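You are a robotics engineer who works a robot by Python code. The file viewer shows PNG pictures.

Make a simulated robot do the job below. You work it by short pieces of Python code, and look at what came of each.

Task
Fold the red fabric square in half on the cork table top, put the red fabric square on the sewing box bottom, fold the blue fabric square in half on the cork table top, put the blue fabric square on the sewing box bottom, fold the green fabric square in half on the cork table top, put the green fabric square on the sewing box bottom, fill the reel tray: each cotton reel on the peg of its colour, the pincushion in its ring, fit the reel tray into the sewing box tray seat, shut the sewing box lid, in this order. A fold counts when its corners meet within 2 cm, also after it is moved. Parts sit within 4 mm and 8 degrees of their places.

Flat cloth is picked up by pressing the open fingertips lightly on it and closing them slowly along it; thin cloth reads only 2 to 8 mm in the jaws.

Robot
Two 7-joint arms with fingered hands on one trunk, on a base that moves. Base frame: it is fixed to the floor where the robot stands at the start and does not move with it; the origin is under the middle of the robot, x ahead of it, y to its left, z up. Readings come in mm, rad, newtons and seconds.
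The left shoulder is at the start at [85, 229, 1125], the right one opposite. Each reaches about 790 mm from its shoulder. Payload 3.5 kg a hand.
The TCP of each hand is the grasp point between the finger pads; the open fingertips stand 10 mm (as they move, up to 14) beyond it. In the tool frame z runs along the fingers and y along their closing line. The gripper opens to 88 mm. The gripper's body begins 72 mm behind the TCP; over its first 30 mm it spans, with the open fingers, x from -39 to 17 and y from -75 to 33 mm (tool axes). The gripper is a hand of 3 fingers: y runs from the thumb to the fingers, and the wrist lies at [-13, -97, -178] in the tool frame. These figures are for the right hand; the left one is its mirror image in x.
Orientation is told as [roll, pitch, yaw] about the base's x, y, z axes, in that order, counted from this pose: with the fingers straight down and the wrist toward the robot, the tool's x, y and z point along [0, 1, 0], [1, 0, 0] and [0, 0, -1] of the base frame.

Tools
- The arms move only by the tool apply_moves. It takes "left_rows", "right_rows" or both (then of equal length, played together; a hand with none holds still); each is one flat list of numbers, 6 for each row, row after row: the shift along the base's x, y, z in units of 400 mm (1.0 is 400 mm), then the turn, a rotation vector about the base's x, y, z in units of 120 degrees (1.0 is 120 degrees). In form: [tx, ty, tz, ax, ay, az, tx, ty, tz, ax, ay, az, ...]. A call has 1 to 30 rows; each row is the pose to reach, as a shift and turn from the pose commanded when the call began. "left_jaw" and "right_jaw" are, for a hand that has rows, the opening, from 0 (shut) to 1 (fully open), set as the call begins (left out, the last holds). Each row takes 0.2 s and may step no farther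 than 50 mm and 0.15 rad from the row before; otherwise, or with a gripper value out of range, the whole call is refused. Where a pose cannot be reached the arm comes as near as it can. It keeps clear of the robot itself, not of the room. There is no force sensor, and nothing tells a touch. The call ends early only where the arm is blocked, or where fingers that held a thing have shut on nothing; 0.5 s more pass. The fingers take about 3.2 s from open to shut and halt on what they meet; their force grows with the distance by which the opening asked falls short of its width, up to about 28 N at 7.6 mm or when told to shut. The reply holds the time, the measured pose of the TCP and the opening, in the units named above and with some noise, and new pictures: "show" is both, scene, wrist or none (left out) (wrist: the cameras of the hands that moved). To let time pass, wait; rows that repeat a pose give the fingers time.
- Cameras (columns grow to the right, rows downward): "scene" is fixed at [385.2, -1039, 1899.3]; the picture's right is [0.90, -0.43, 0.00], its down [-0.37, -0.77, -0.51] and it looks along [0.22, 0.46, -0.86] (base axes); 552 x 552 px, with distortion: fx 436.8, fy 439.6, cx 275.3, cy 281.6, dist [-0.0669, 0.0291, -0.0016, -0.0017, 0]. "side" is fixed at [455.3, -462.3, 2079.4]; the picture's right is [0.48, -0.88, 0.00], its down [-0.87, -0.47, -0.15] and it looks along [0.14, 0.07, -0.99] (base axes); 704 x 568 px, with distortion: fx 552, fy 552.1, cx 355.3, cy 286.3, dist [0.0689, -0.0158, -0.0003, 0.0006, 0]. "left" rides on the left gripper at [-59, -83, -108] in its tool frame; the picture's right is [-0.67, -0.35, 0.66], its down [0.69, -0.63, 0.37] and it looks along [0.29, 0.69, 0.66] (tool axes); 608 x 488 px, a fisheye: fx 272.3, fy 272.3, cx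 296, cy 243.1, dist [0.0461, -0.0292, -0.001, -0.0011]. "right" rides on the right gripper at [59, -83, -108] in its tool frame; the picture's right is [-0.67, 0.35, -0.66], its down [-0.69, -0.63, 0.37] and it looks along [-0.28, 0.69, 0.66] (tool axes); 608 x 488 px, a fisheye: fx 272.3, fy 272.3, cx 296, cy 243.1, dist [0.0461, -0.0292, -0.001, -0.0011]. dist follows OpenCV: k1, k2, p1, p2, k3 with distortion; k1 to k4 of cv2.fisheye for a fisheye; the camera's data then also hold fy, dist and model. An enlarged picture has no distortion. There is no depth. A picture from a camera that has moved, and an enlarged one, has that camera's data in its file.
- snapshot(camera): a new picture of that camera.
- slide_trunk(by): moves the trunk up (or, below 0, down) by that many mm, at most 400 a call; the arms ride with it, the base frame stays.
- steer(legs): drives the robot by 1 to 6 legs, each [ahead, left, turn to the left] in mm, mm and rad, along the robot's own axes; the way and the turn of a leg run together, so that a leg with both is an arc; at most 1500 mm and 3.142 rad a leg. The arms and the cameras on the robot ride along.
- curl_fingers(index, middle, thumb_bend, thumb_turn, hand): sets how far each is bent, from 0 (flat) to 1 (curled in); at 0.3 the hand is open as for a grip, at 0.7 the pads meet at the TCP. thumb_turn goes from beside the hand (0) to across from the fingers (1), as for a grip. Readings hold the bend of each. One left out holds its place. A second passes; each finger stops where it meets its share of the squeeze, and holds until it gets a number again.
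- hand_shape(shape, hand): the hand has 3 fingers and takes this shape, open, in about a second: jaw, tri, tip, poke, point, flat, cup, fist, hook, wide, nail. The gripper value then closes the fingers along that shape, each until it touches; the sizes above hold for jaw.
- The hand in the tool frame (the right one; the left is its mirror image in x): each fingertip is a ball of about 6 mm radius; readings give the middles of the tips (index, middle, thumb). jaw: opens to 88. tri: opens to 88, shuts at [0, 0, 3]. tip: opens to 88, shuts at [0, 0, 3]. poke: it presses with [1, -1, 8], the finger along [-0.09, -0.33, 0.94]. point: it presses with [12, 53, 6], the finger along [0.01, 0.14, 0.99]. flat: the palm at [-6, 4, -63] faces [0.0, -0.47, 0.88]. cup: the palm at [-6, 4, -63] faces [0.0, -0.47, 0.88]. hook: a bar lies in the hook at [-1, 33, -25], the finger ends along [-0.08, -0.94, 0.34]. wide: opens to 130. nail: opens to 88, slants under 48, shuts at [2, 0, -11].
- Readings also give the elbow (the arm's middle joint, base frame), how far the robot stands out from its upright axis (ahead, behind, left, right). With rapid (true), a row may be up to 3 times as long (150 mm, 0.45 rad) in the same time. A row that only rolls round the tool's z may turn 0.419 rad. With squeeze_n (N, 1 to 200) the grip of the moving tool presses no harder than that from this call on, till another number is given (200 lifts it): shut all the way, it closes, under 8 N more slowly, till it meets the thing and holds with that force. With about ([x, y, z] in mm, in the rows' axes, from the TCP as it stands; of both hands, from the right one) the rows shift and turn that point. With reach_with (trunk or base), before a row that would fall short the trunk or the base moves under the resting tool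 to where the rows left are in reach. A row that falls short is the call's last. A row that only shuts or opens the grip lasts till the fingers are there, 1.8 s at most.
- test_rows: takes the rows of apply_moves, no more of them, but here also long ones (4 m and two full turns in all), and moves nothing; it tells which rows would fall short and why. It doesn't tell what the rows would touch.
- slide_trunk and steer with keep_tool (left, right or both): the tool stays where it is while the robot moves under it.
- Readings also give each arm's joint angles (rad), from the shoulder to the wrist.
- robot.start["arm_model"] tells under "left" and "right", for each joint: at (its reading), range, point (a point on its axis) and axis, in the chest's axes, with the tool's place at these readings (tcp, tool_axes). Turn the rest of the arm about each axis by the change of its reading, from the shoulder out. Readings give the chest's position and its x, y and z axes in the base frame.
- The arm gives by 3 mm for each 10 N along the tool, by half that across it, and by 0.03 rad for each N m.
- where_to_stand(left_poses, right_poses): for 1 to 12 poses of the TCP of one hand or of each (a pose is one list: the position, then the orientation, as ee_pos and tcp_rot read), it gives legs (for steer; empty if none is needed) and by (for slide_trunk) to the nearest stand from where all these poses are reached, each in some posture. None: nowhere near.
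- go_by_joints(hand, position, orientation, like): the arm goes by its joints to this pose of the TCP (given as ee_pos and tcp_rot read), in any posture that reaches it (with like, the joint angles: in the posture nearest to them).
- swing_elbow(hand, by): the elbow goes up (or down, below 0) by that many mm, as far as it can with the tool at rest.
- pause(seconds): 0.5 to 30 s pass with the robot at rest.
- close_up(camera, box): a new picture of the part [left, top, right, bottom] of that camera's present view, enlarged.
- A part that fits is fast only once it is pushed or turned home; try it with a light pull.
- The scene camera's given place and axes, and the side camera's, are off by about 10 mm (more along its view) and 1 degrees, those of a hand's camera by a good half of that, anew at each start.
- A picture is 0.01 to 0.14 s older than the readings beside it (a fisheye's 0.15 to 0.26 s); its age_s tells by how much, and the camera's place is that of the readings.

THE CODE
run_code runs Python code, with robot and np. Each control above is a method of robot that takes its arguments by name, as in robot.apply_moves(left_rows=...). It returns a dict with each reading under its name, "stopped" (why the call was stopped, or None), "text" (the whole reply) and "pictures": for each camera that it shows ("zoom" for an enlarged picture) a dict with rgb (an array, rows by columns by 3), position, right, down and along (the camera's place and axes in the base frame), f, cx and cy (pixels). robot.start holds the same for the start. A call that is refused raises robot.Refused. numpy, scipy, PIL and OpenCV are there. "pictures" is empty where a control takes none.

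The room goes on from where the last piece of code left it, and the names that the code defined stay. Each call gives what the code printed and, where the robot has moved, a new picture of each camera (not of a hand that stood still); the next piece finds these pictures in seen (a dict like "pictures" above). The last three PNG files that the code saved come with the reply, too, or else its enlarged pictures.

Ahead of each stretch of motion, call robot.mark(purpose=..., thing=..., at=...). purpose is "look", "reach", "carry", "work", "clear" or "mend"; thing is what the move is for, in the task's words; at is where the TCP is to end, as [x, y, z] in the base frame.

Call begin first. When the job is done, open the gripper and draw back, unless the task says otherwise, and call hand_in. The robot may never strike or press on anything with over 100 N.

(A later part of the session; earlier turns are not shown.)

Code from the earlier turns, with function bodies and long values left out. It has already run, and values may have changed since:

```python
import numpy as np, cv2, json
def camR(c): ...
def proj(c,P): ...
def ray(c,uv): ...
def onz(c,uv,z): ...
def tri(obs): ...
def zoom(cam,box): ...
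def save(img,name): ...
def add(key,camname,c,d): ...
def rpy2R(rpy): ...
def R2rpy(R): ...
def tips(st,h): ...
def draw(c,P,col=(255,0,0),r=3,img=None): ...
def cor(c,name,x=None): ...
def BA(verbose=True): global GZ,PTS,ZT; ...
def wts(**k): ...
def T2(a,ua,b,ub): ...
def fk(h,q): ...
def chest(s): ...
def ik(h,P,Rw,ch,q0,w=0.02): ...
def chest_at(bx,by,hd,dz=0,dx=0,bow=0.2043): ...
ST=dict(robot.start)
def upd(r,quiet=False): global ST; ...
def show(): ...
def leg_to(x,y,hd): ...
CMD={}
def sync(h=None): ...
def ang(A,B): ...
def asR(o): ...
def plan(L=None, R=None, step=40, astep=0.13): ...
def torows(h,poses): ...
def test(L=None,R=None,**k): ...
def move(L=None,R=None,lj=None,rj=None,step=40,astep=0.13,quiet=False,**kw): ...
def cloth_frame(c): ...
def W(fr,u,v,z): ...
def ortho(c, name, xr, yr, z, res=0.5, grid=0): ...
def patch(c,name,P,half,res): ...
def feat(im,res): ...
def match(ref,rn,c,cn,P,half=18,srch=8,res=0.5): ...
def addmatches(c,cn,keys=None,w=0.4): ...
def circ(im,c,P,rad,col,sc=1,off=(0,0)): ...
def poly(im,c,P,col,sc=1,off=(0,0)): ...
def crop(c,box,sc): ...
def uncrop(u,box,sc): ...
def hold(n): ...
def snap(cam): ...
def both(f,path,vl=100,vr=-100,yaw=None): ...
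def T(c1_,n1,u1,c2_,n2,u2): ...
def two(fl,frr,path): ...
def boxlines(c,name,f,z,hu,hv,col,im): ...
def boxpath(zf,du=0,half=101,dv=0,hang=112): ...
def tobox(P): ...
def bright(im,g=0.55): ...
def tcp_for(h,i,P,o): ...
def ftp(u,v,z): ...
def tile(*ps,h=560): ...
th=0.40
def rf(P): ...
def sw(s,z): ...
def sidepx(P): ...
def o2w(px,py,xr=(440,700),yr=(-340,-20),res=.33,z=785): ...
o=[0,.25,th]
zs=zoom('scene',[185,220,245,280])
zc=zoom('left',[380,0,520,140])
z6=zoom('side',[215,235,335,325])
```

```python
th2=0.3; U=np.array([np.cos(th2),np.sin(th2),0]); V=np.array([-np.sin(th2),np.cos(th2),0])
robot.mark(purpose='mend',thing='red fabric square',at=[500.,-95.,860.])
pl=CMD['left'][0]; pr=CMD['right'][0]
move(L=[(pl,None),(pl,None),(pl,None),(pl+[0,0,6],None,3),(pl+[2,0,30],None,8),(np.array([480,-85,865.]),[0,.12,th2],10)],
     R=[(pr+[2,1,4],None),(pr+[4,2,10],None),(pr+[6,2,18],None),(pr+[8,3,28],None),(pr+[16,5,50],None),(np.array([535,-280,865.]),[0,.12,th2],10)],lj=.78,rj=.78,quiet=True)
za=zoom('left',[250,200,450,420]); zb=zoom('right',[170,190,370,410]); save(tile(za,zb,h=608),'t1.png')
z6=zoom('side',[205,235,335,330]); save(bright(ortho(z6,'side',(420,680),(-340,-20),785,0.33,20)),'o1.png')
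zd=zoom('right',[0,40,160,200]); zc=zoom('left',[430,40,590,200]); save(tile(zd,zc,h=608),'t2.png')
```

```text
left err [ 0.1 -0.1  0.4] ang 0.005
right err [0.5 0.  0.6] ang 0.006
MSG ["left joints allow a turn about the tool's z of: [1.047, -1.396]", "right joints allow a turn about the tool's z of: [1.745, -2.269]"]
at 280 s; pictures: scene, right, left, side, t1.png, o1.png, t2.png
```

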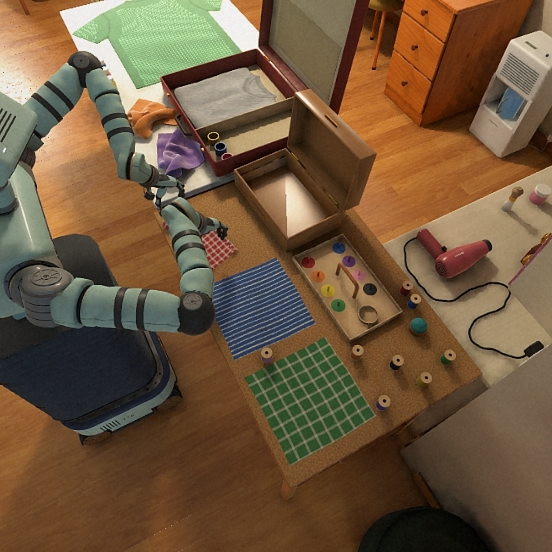

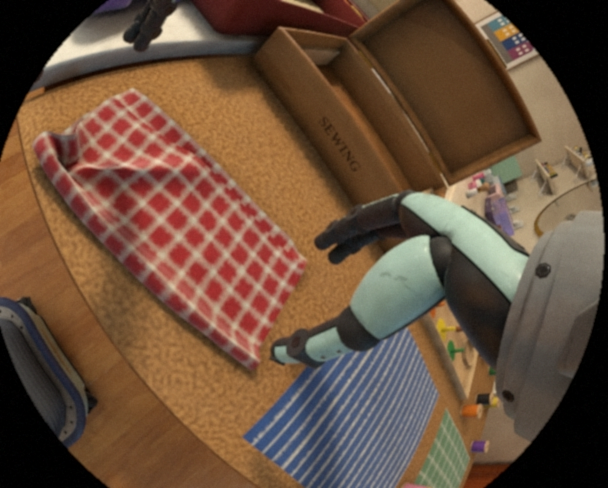

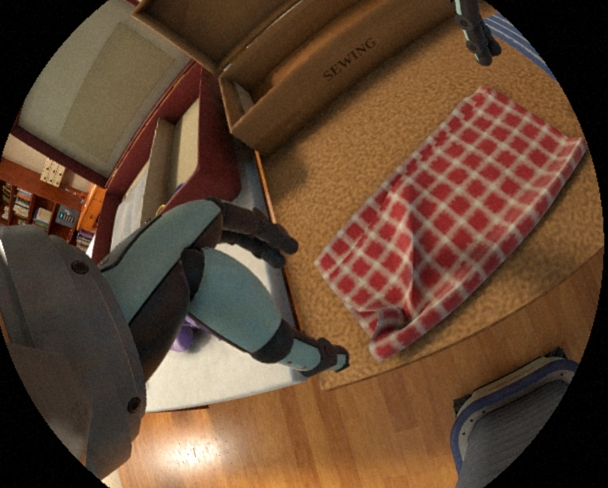

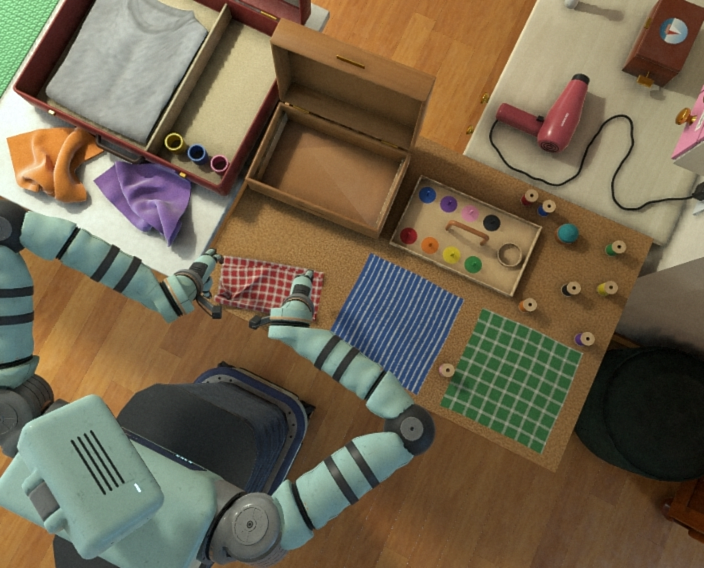

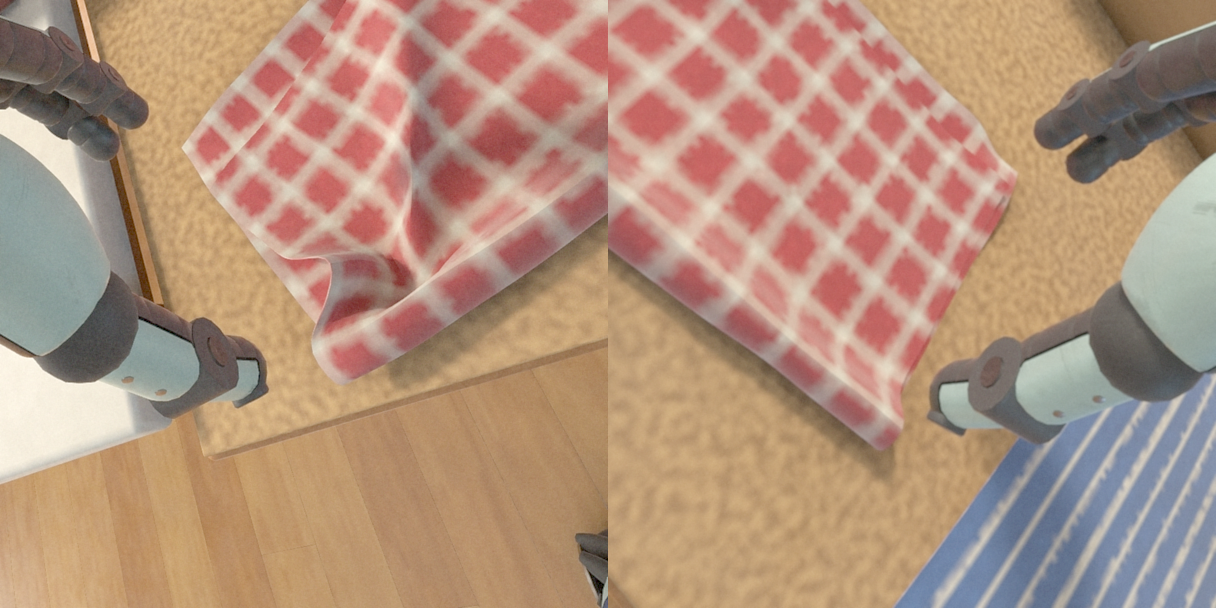

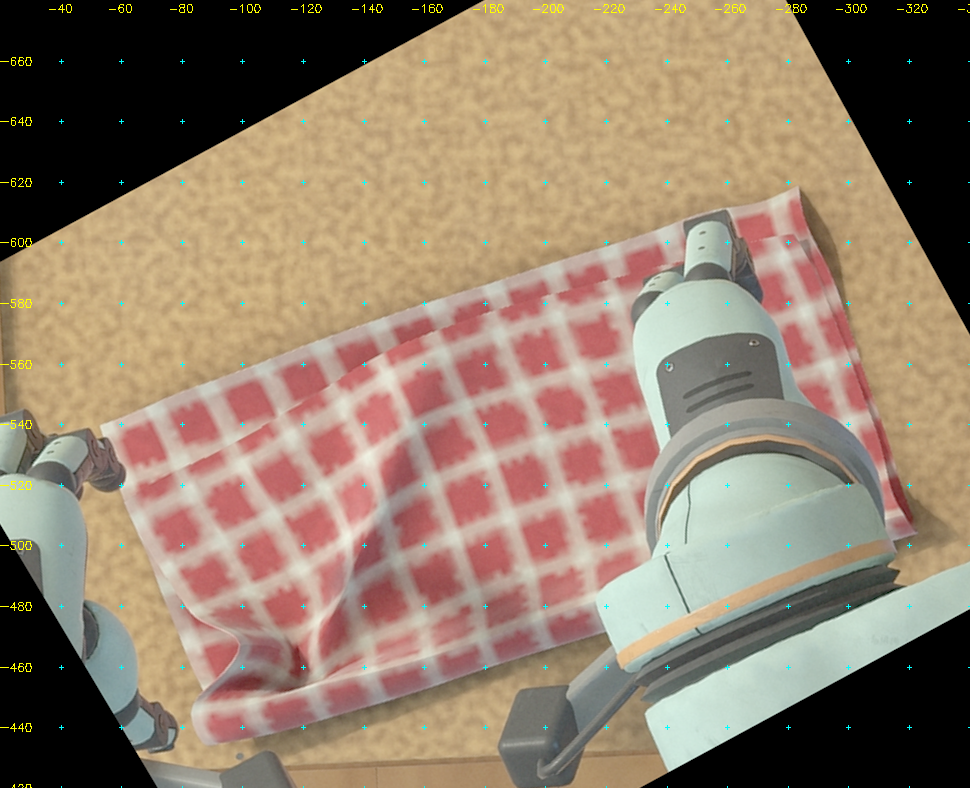

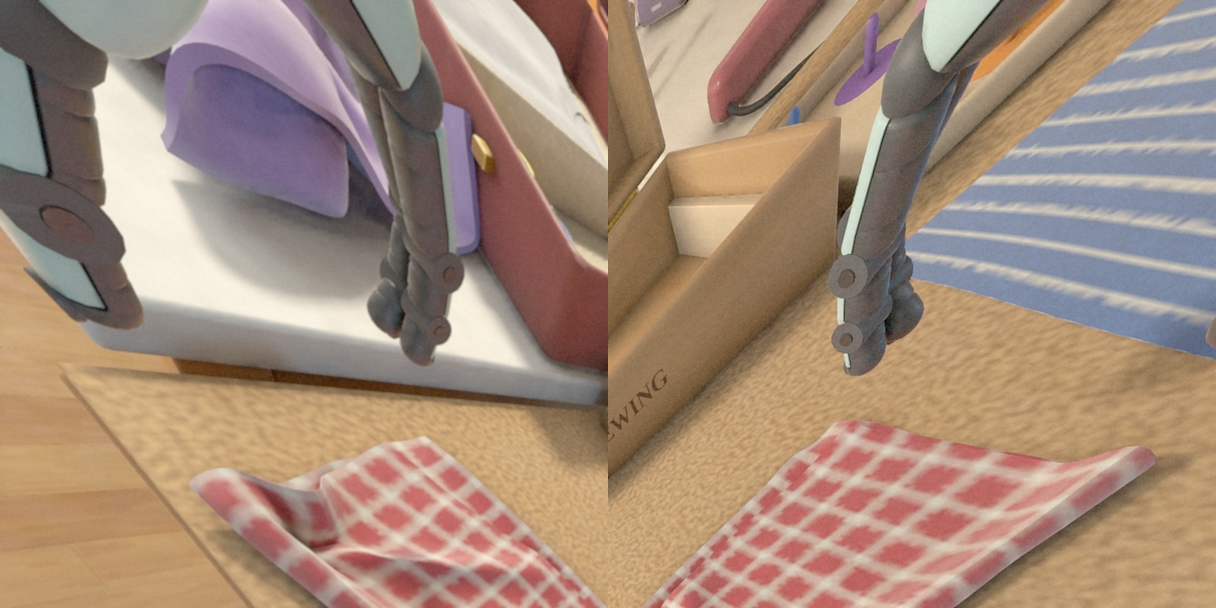

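```python
o=[0,.4,th2]; midR=np.array([-2,49.5,2.5]); midL=np.array([2,49.5,2.5])
def lf(P): return np.array(P)-rpy2R(o)@midL
PL=np.array([509.,-87,0]); PR=np.array([586.,-266,0])
robot.mark(purpose='mend',thing='red fabric square',at=list(map(float,lf(PL+[0,0,789]))))
def zz(P,z): return np.array([P[0],P[1],z])
move(L=[(lf(zz(PL,812)),o,10),(lf(zz(PL,794)),o,7),(lf(zz(PL,788.5)),o,3)],R=[(rf(zz(PR,812)),o,10),(rf(zz(PR,794)),o,7),(rf(zz(PR,788.5)),o,3)],lj=1,rj=1,quiet=True)
print(tips(ST,'left'),tips(ST,'right'))
za=zoom('left',[230,170,430,390]); zb=zoom('right',[200,170,400,390]); save(tile(za,zb,h=608),'t1.png')
```

```text
left err [ 0.34 -0.1   0.02] ang 0.004
right err [-0.18  0.08  0.42] ang 0.002
MSG ["left joints allow a turn about the tool's z of: [2.618, -1.396]", "right joints allow a turn about the tool's z of: [1.745, -2.094]"]
[[ 507.97  -95.39  789.71]
 [ 507.4   -79.99  787.52]
 [ 423.05 -115.63  828.62]] [[ 584.06 -259.57  789.93]
 [ 588.63 -273.33  788.26]
 [ 498.28 -290.27  828.84]]
at 282 s; pictures: scene, right, left, side, t1.png
```

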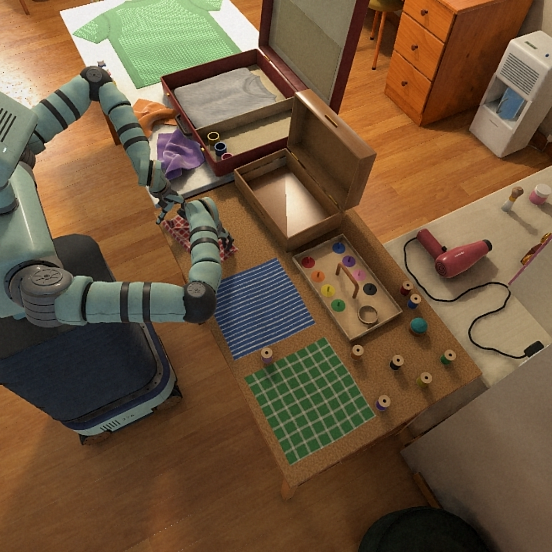

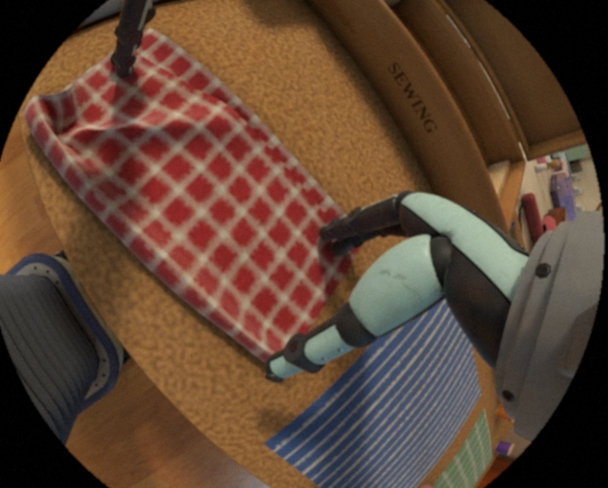

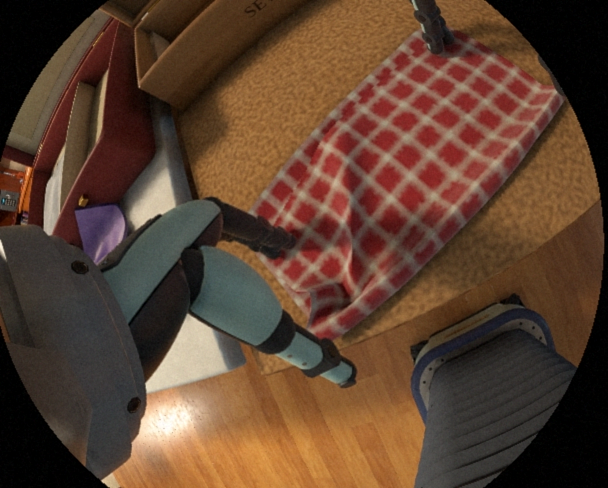

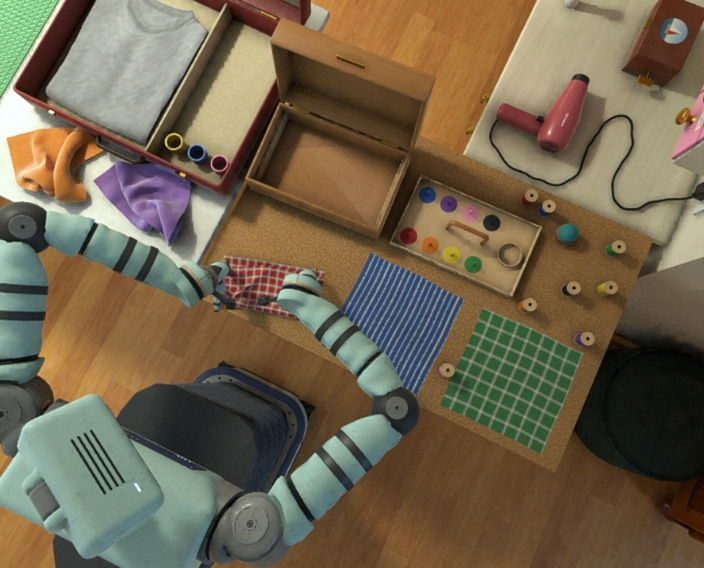

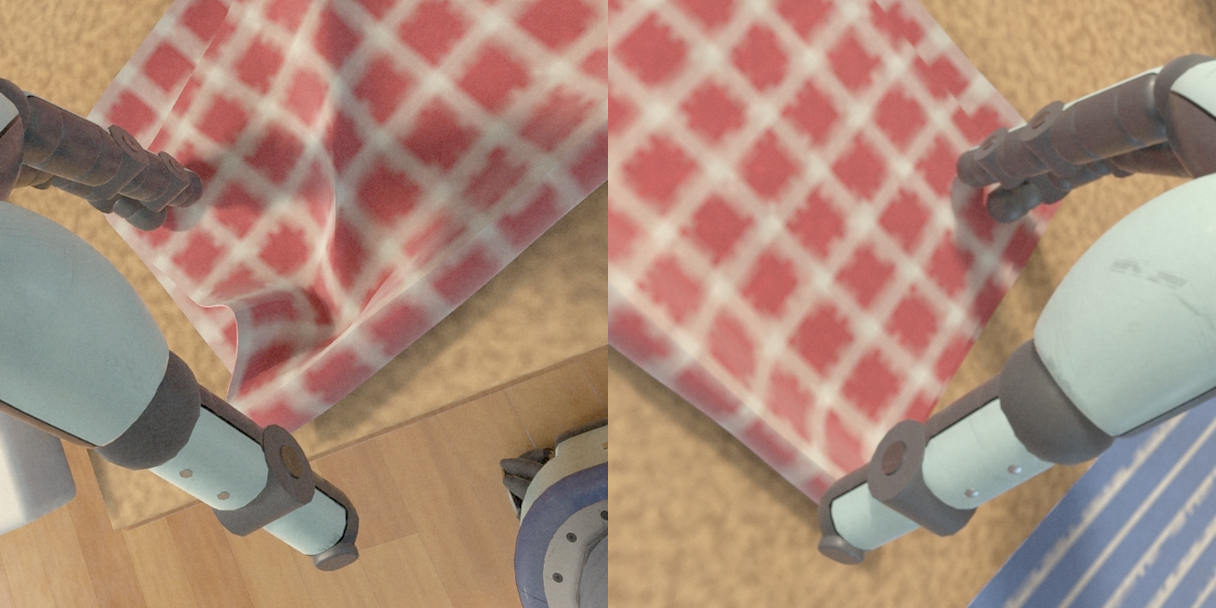

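```python
move(L=[(lf(zz(PL,786.3)),o,2),(lf(zz(PL+22*U+3*V,786.3)),o,3)],R=[(rf(zz(PR,786.5)),o,2),(rf(zz(PR+14*U,786.5)),o,3)],quiet=True)
print(tips(ST,'left'),tips(ST,'right'))
za=zoom('left',[230,170,430,390]); zb=zoom('right',[200,170,400,390]); save(tile(za,zb,h=608),'t1.png')
z6=zoom('side',[205,235,335,330]); save(bright(ortho(z6,'side',(420,680),(-340,-20),785,0.33,20)),'o1.png')
```

```text
left err [-0.8   0.13  1.42] ang 0.005
right err [-0.36  0.44  1.32] ang 0.006
MSG ["left joints allow a turn about the tool's z of: [2.618, -1.396]", "right joints allow a turn about the tool's z of: [1.745, -1.92]"]
[[ 527.05  -85.68  789.11]
 [ 526.77  -71.01  787.9 ]
 [ 441.99 -106.15  827.59]] [[ 597.38 -255.03  789.1 ]
 [ 602.04 -267.92  787.73]
 [ 511.37 -285.8   827.46]]
at 285 s; pictures: scene, right, left, side, t1.png, o1.png
```

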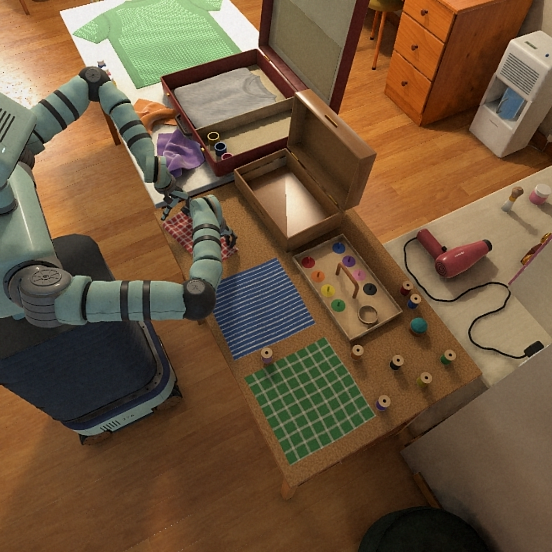

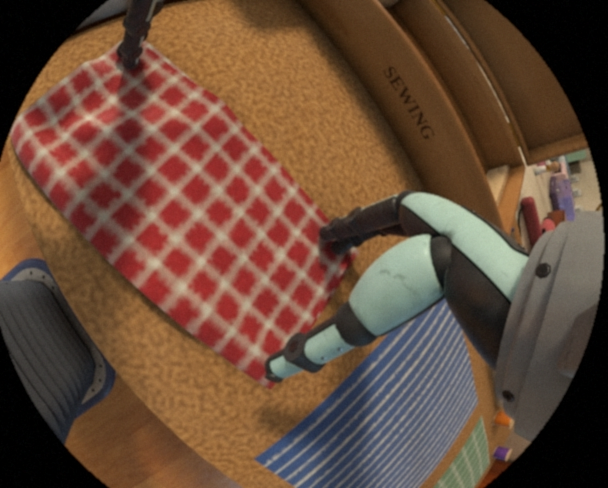

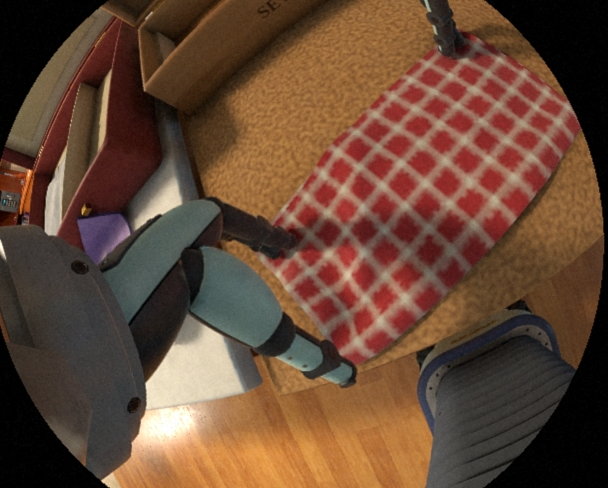

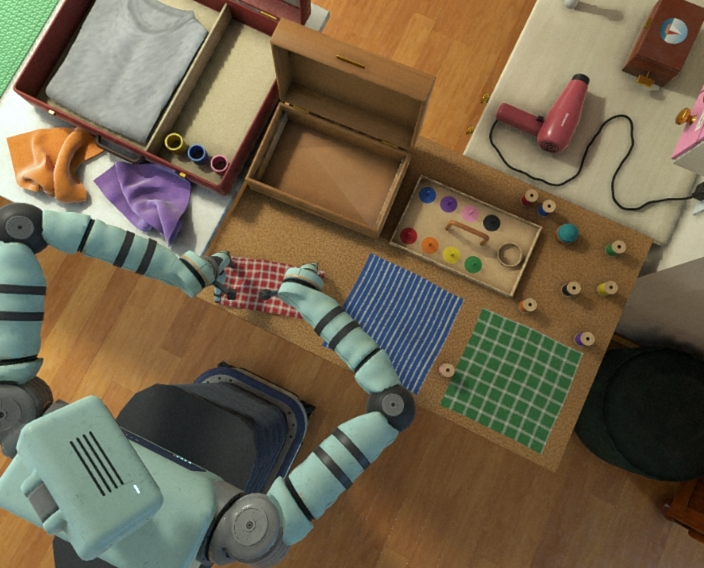

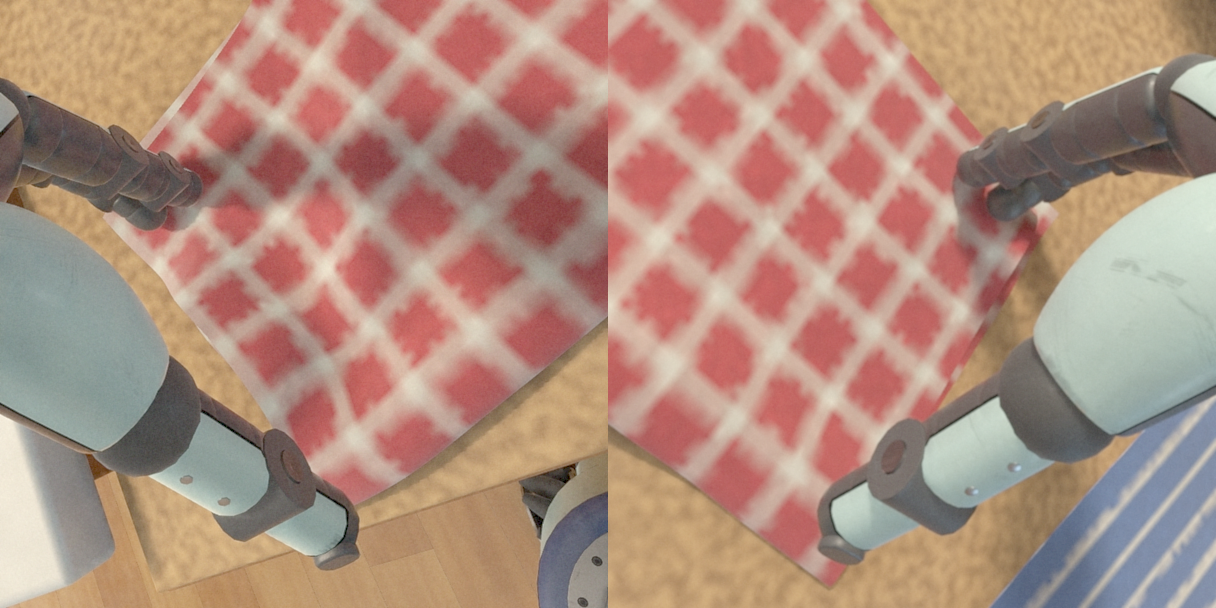

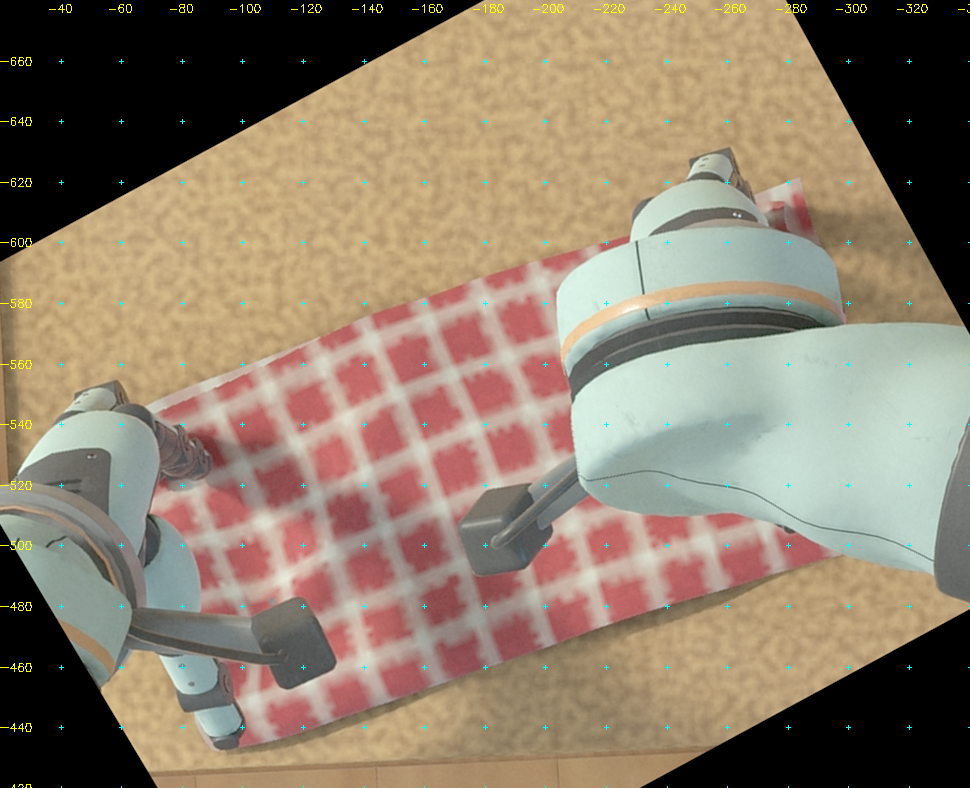

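```python
robot.mark(purpose='clear',thing='red fabric square',at=[460.,-107.,850.])
pl=CMD['left'][0]; pr=CMD['right'][0]
move(L=[(pl+[0,0,16],None,8),(np.array([462,-106,850.]),[0,.1,th2],16)],R=[(pr+[0,0,16],None,8),(np.array([518,-292,850.]),[0,.1,th2],16)],quiet=True)
za=zoom('left',[260,150,460,400]); zb=zoom('right',[170,150,370,400]); save(tile(za,zb,h=608),'t1.png')
z6=zoom('side',[205,235,335,330]); save(bright(ortho(z6,'side',(420,680),(-340,-20),785,0.33,20)),'o1.png')
zd=zoom('right',[0,40,160,200]); zc=zoom('left',[430,40,590,200]); save(tile(zd,zc,h=608),'t2.png')
```

```text
left err [ 1.  -0.3 -0.1] ang 0.004
right err [ 0.3 -0.1  0.1] ang 0.004
MSG ["left joints allow a turn about the tool's z of: [1.222, -0.349]", "right joints allow a turn about the tool's z of: [0.873, -2.443]"]
at 287 s; pictures: scene, right, left, side, t1.png, o1.png, t2.png
```

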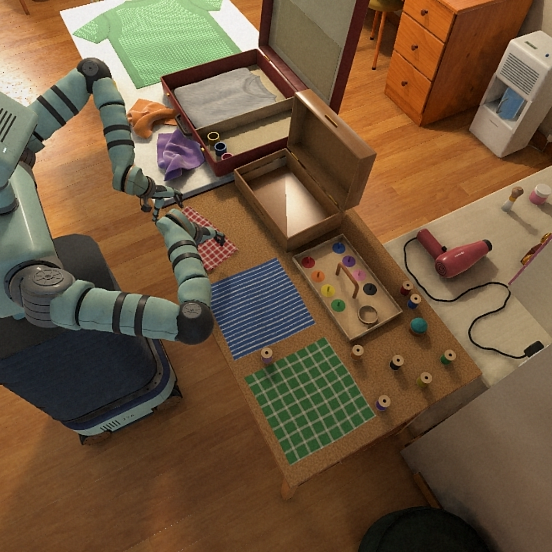

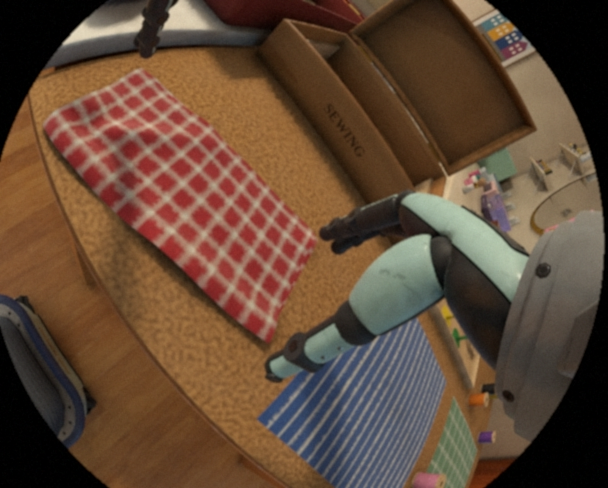

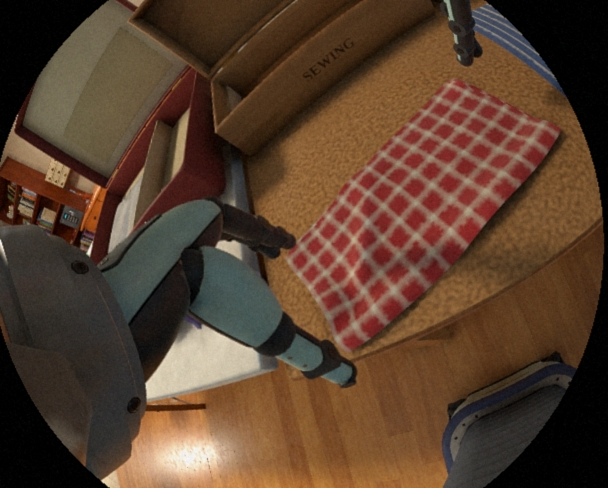

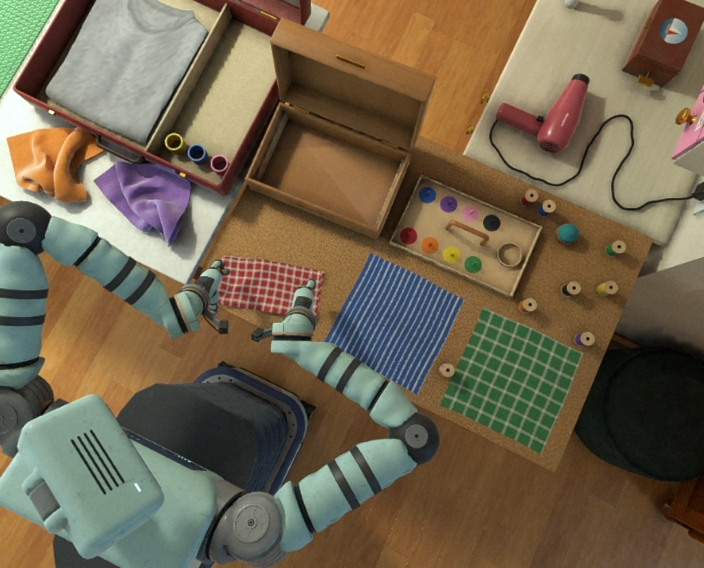

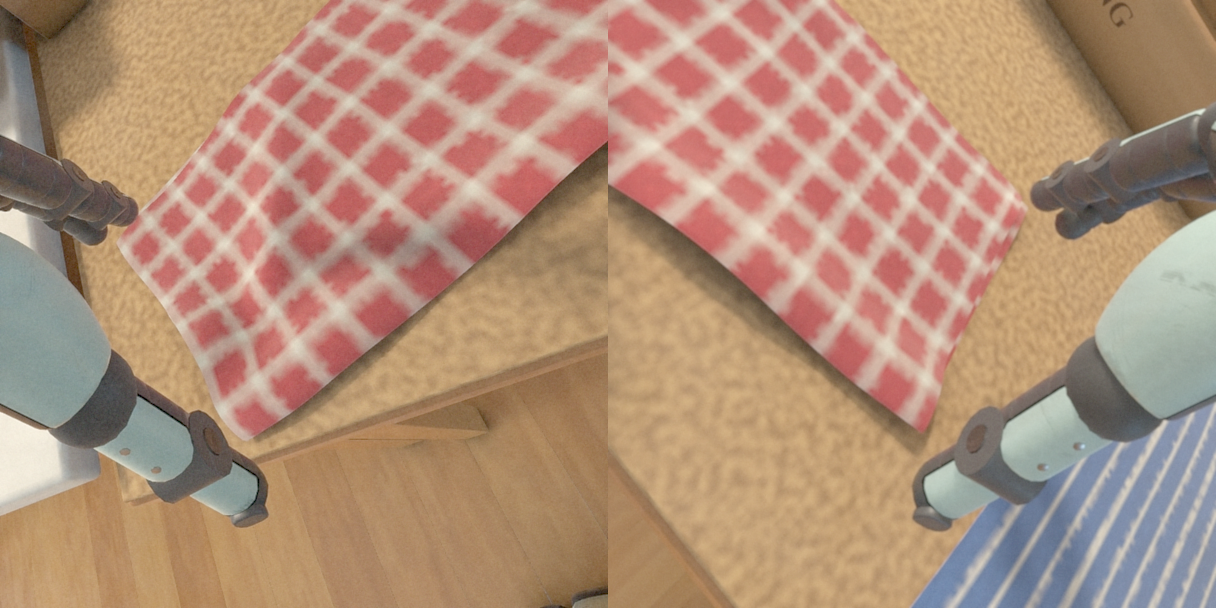

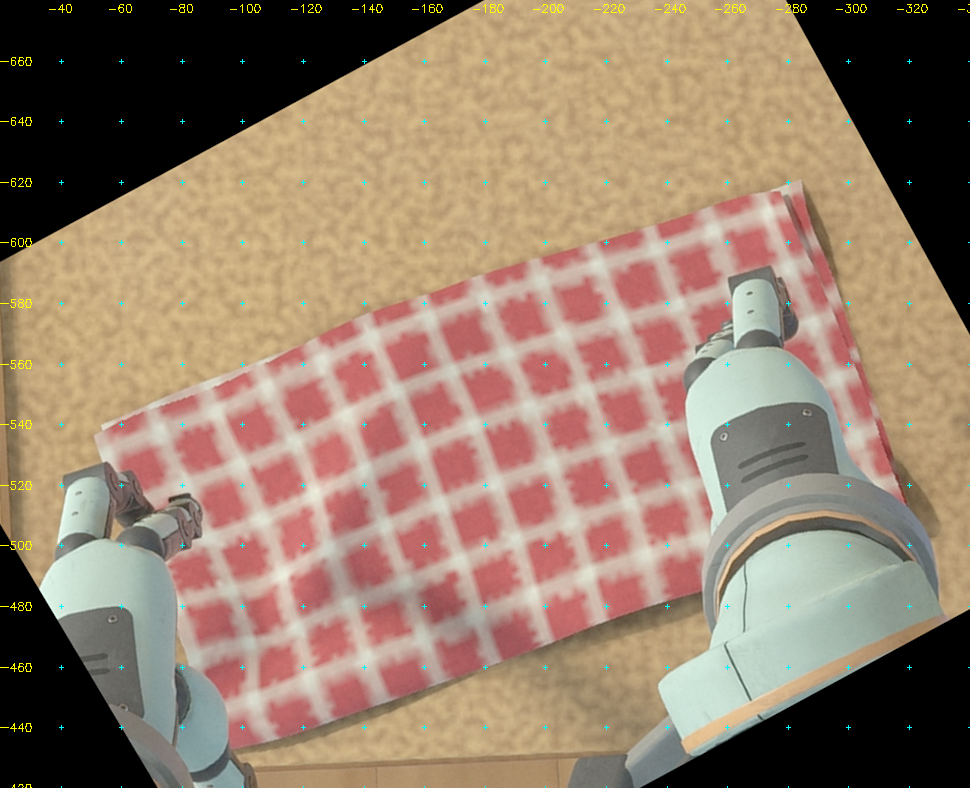

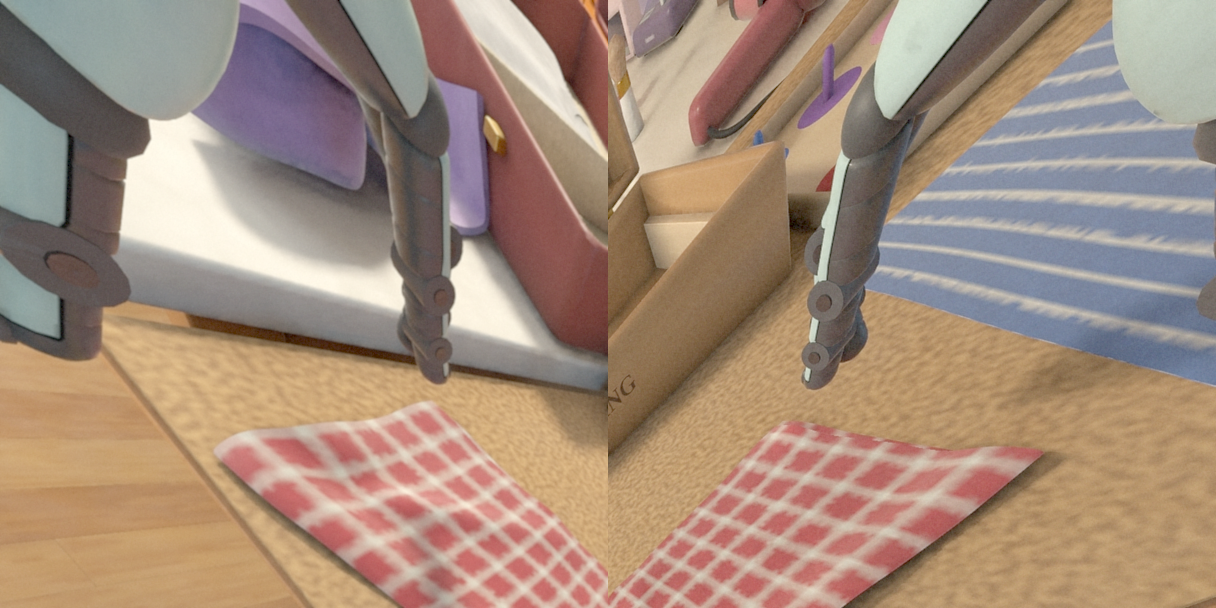

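```python
FL_=tri([(cor(za,'left'),(250,440)),(cor(zd,'right'),(214,452))]); FR_=tri([(cor(zb,'right'),(316,433)),(cor(zc,'left'),(435,452))])
print(FL_,FR_)
cs_=cor(z6,'side')
def o2w(px,py,xr=(420,680),yr=(-340,-20),res=.33,z=785): return np.array([xr[1]-py*res,yr[1]-px*res,z])
for q in [(240,747),(330,727),(485,668),(690,592)]: print(o2w(*q))
zs=zoom('scene',[185,225,245,285]); save(bright(zs['rgb']),'zs.png')
```

```text
(array([432.24, -94.36, 787.  ]), array([0.61, 0.61])) (array([ 508.95, -322.41,  783.77]), array([0.25, 0.25]))
[433.49 -99.2  785.  ]
[ 440.09 -128.9   785.  ]
[ 459.56 -180.05  785.  ]
[ 484.64 -247.7   785.  ]
at 287 s; pictures: zs.png
```

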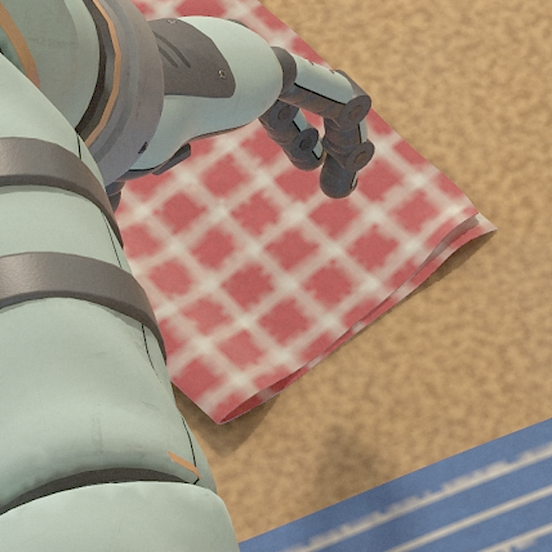

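```python
thf=0.325
fL=(np.array([435.5,-110.]),thf); fR=(np.array([503.3,-305.3]),thf)
d=two(fL,fR,[(2,815,0,8),(2,797,0,7),(2,790.2,0,3),(8,790.2,0,2)])
test(d['L'],d['R'])
```

```text
15 rows: every row is in reach
left fingertips at the last pose, as now bent (base frame): [[488.0, -98.0, 787.0], [488.0, -83.0, 787.0], [396.0, -123.0, 789.0]]
right fingertips at the last pose, as now bent (base frame): [[556.0, -283.0, 788.0], [561.0, -296.0, 787.0], [464.0, -319.0, 789.0]]
at 287 s; pictures: scene, side
```

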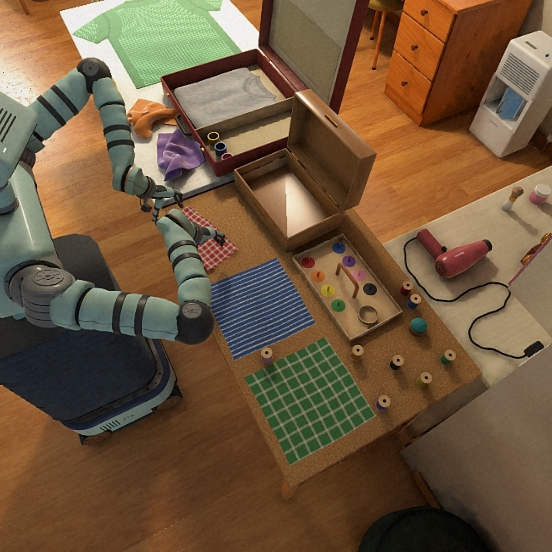

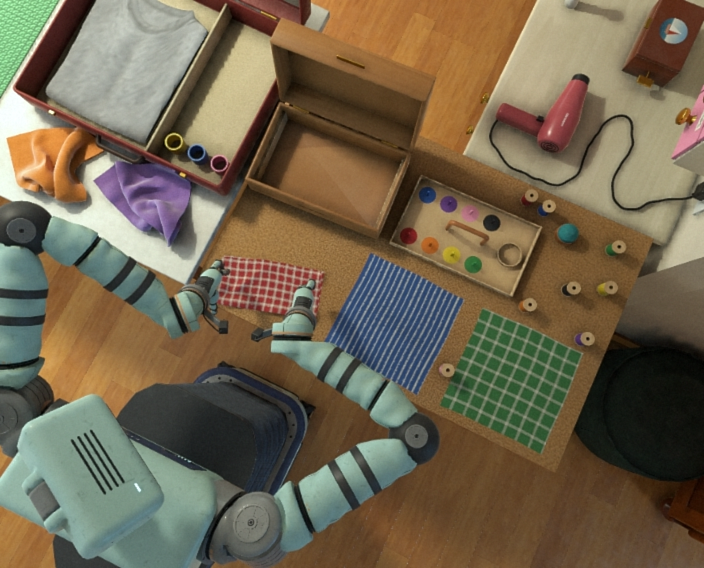

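```python
robot.mark(purpose='reach',thing='red fabric square',at=list(map(float,W(fL,2,0,790))))
move(**two(fL,fR,[(2,815,0,5.5),(2,799,0,4)]),lj=.38,rj=.38,quiet=True)
print(ST['left_opening'],ST['right_opening'])
move(**two(fL,fR,[(2,790.3,0,3),(8,790.3,0,2)]),quiet=True)
print(tips(ST,'left'),tips(ST,'right'))
za=zoom('left',[260,220,400,380]); zb=zoom('right',[230,220,370,380]); save(tile(za,zb,h=608),'t1.png')
zd=zoom('right',[0,50,100,150]); zc=zoom('left',[500,30,600,140]); save(tile(zd,zc,h=608),'t2.png')
```

```text
left err [ 0.2  -0.34  0.3 ] ang 0.006
right err [-0.2  -0.94  0.1 ] ang 0.005
MSG ["left joints allow a turn about the tool's z of: [4.189, 0.0]", "right joints allow a turn about the tool's z of: [0.698, -0.873]"]
33.4 32.9
left err [ 0.12 -0.25  0.7 ] ang 0.005
right err [-0.88 -0.45  0.4 ] ang 0.004
MSG ["left joints allow a turn about the tool's z of: [4.363, 0.0]", "right joints allow a turn about the tool's z of: [0.873, -0.873]"]
[[ 465.94 -104.16  787.67]
 [ 463.07  -91.72  787.93]
 [ 421.59 -114.36  789.24]] [[ 530.21 -290.55  787.37]
 [ 533.94 -305.34  787.43]
 [ 486.72 -310.85  787.45]]
at 292 s; pictures: scene, right, left, side, t1.png, t2.png
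```

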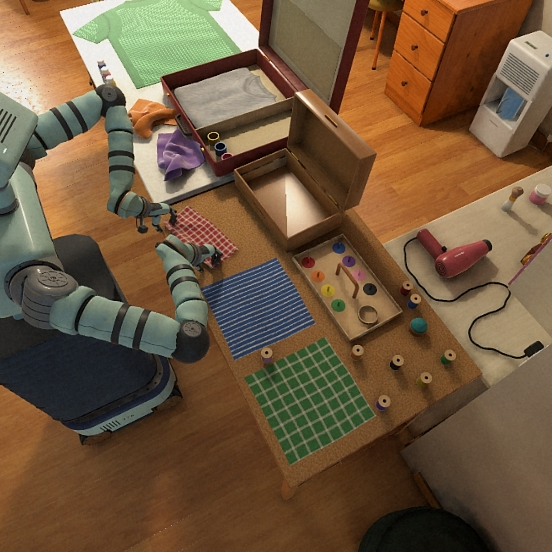

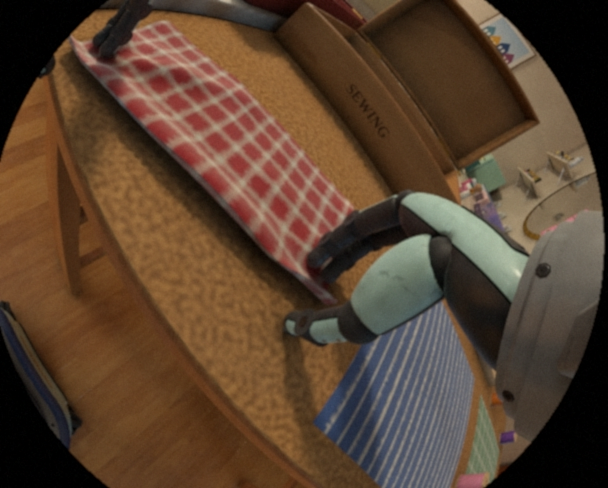

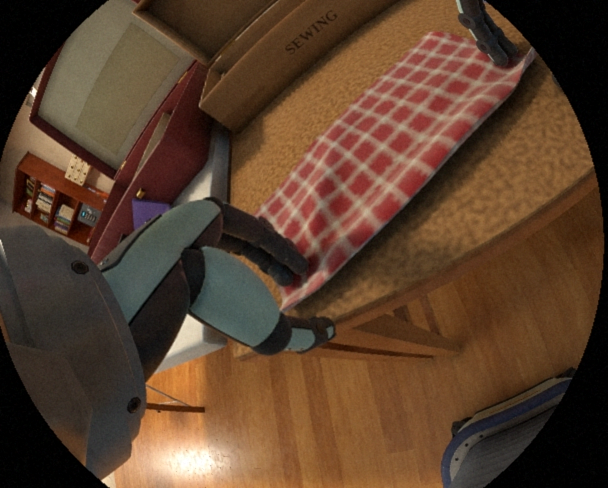

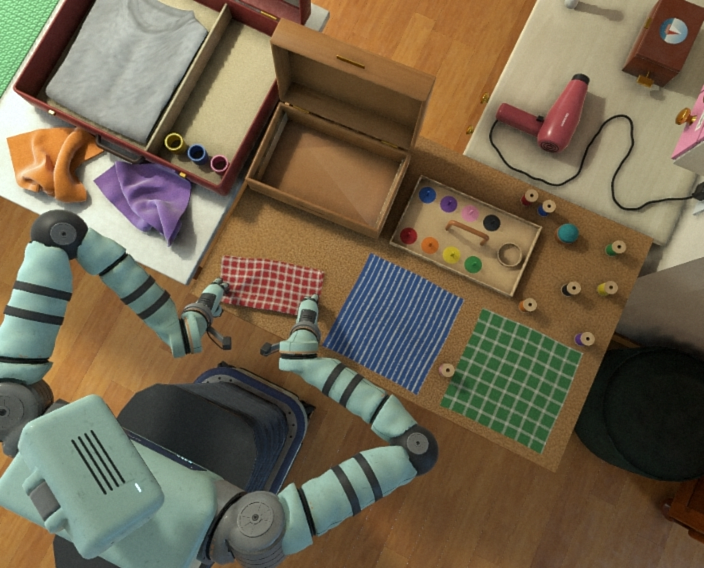

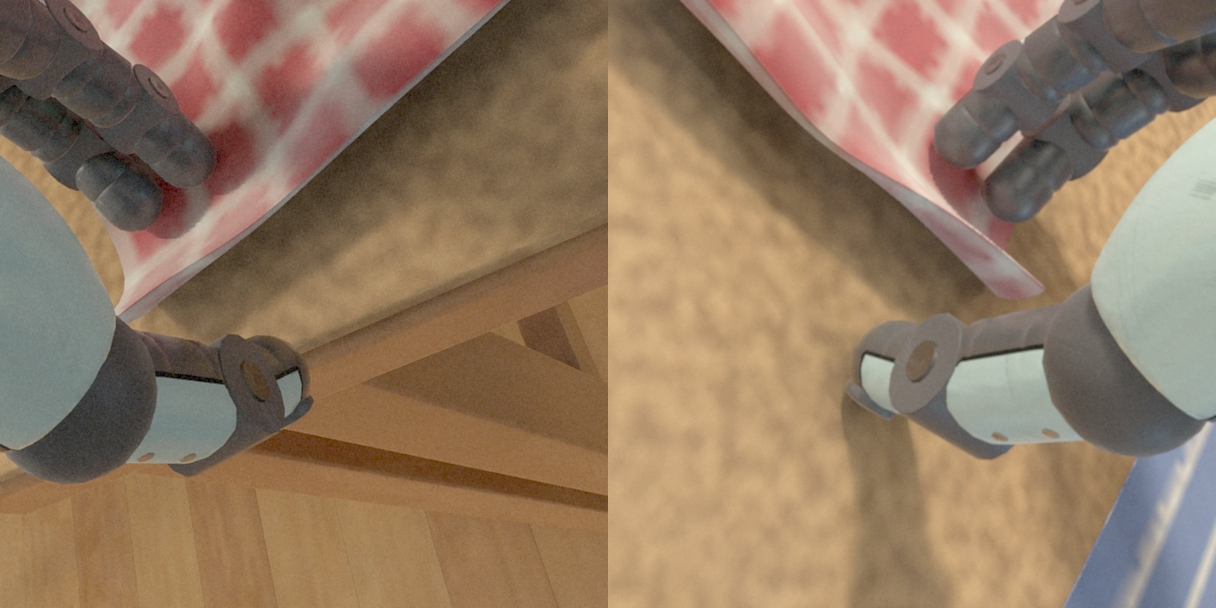

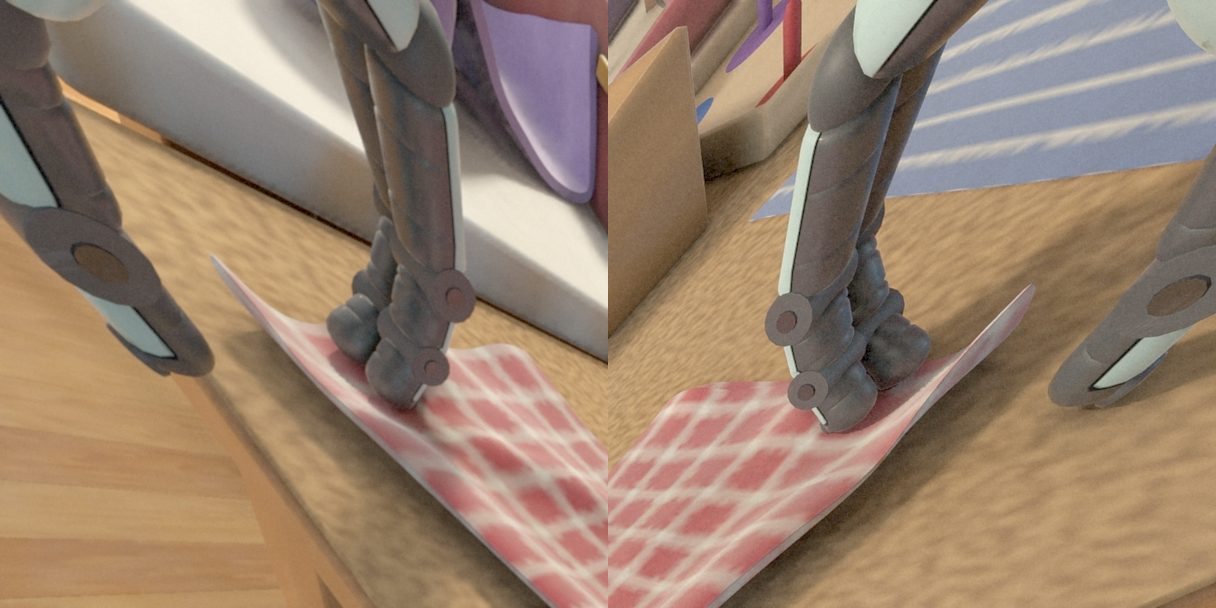

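```python
d=two(fL,fR,[(17,791.2,0,2)]); d['L']+=hold(4); d['R']+=hold(4)
move(**d,lj=0,rj=0,squeeze_n=7)
zd=zoom('right',[0,50,100,150]); zc=zoom('left',[500,30,600,140]); save(tile(zd,zc,h=608),'t2.png')
za=zoom('left',[260,220,400,380]); zb=zoom('right',[230,220,370,380]); save(tile(za,zb,h=608),'t1.png')
```

```text
left err [ 0.29 -0.13 -0.1 ] ang 0.006
right err [-0.11 -0.53 -0.1 ] ang 0.005
MSG ["left joints allow a turn about the tool's z of: [4.363, 0.0]", "right joints allow a turn about the tool's z of: [0.873, -0.873]"]
left [451.9, -104.7, 791.1] [-0.002, 0.004, 0.321] open 0.0 q [ 1.75  0.72 -1.87  2.24  1.32 -1.81  2.94] el [407.0, 119.0, 1118.0] tips [[-4.5, 1.3, 2.9], [9.7, 0.7, 2.9], [0.7, -8.2, 4.8]]
right [519.3, -300.4, 791.1] [0.003, 0.004, 0.325] open 0.0 q [ 1.22  0.99 -1.31  2.14  0.98 -1.42  1.73] el [375.9, -621.0, 1026.0] tips [[7.4, 2.3, 3.9], [-8.9, 1.0, 3.6], [1.4, -8.1, 2.9]]
t 294.2 base [38.3, -214.0, 0.053] chest [72.2, -213.3, 1097.0] [ 0.98  0.05 -0.2 ] [-178.0, 277.0]
at 294 s; pictures: scene, right, left, side, t2.png, t1.png
```

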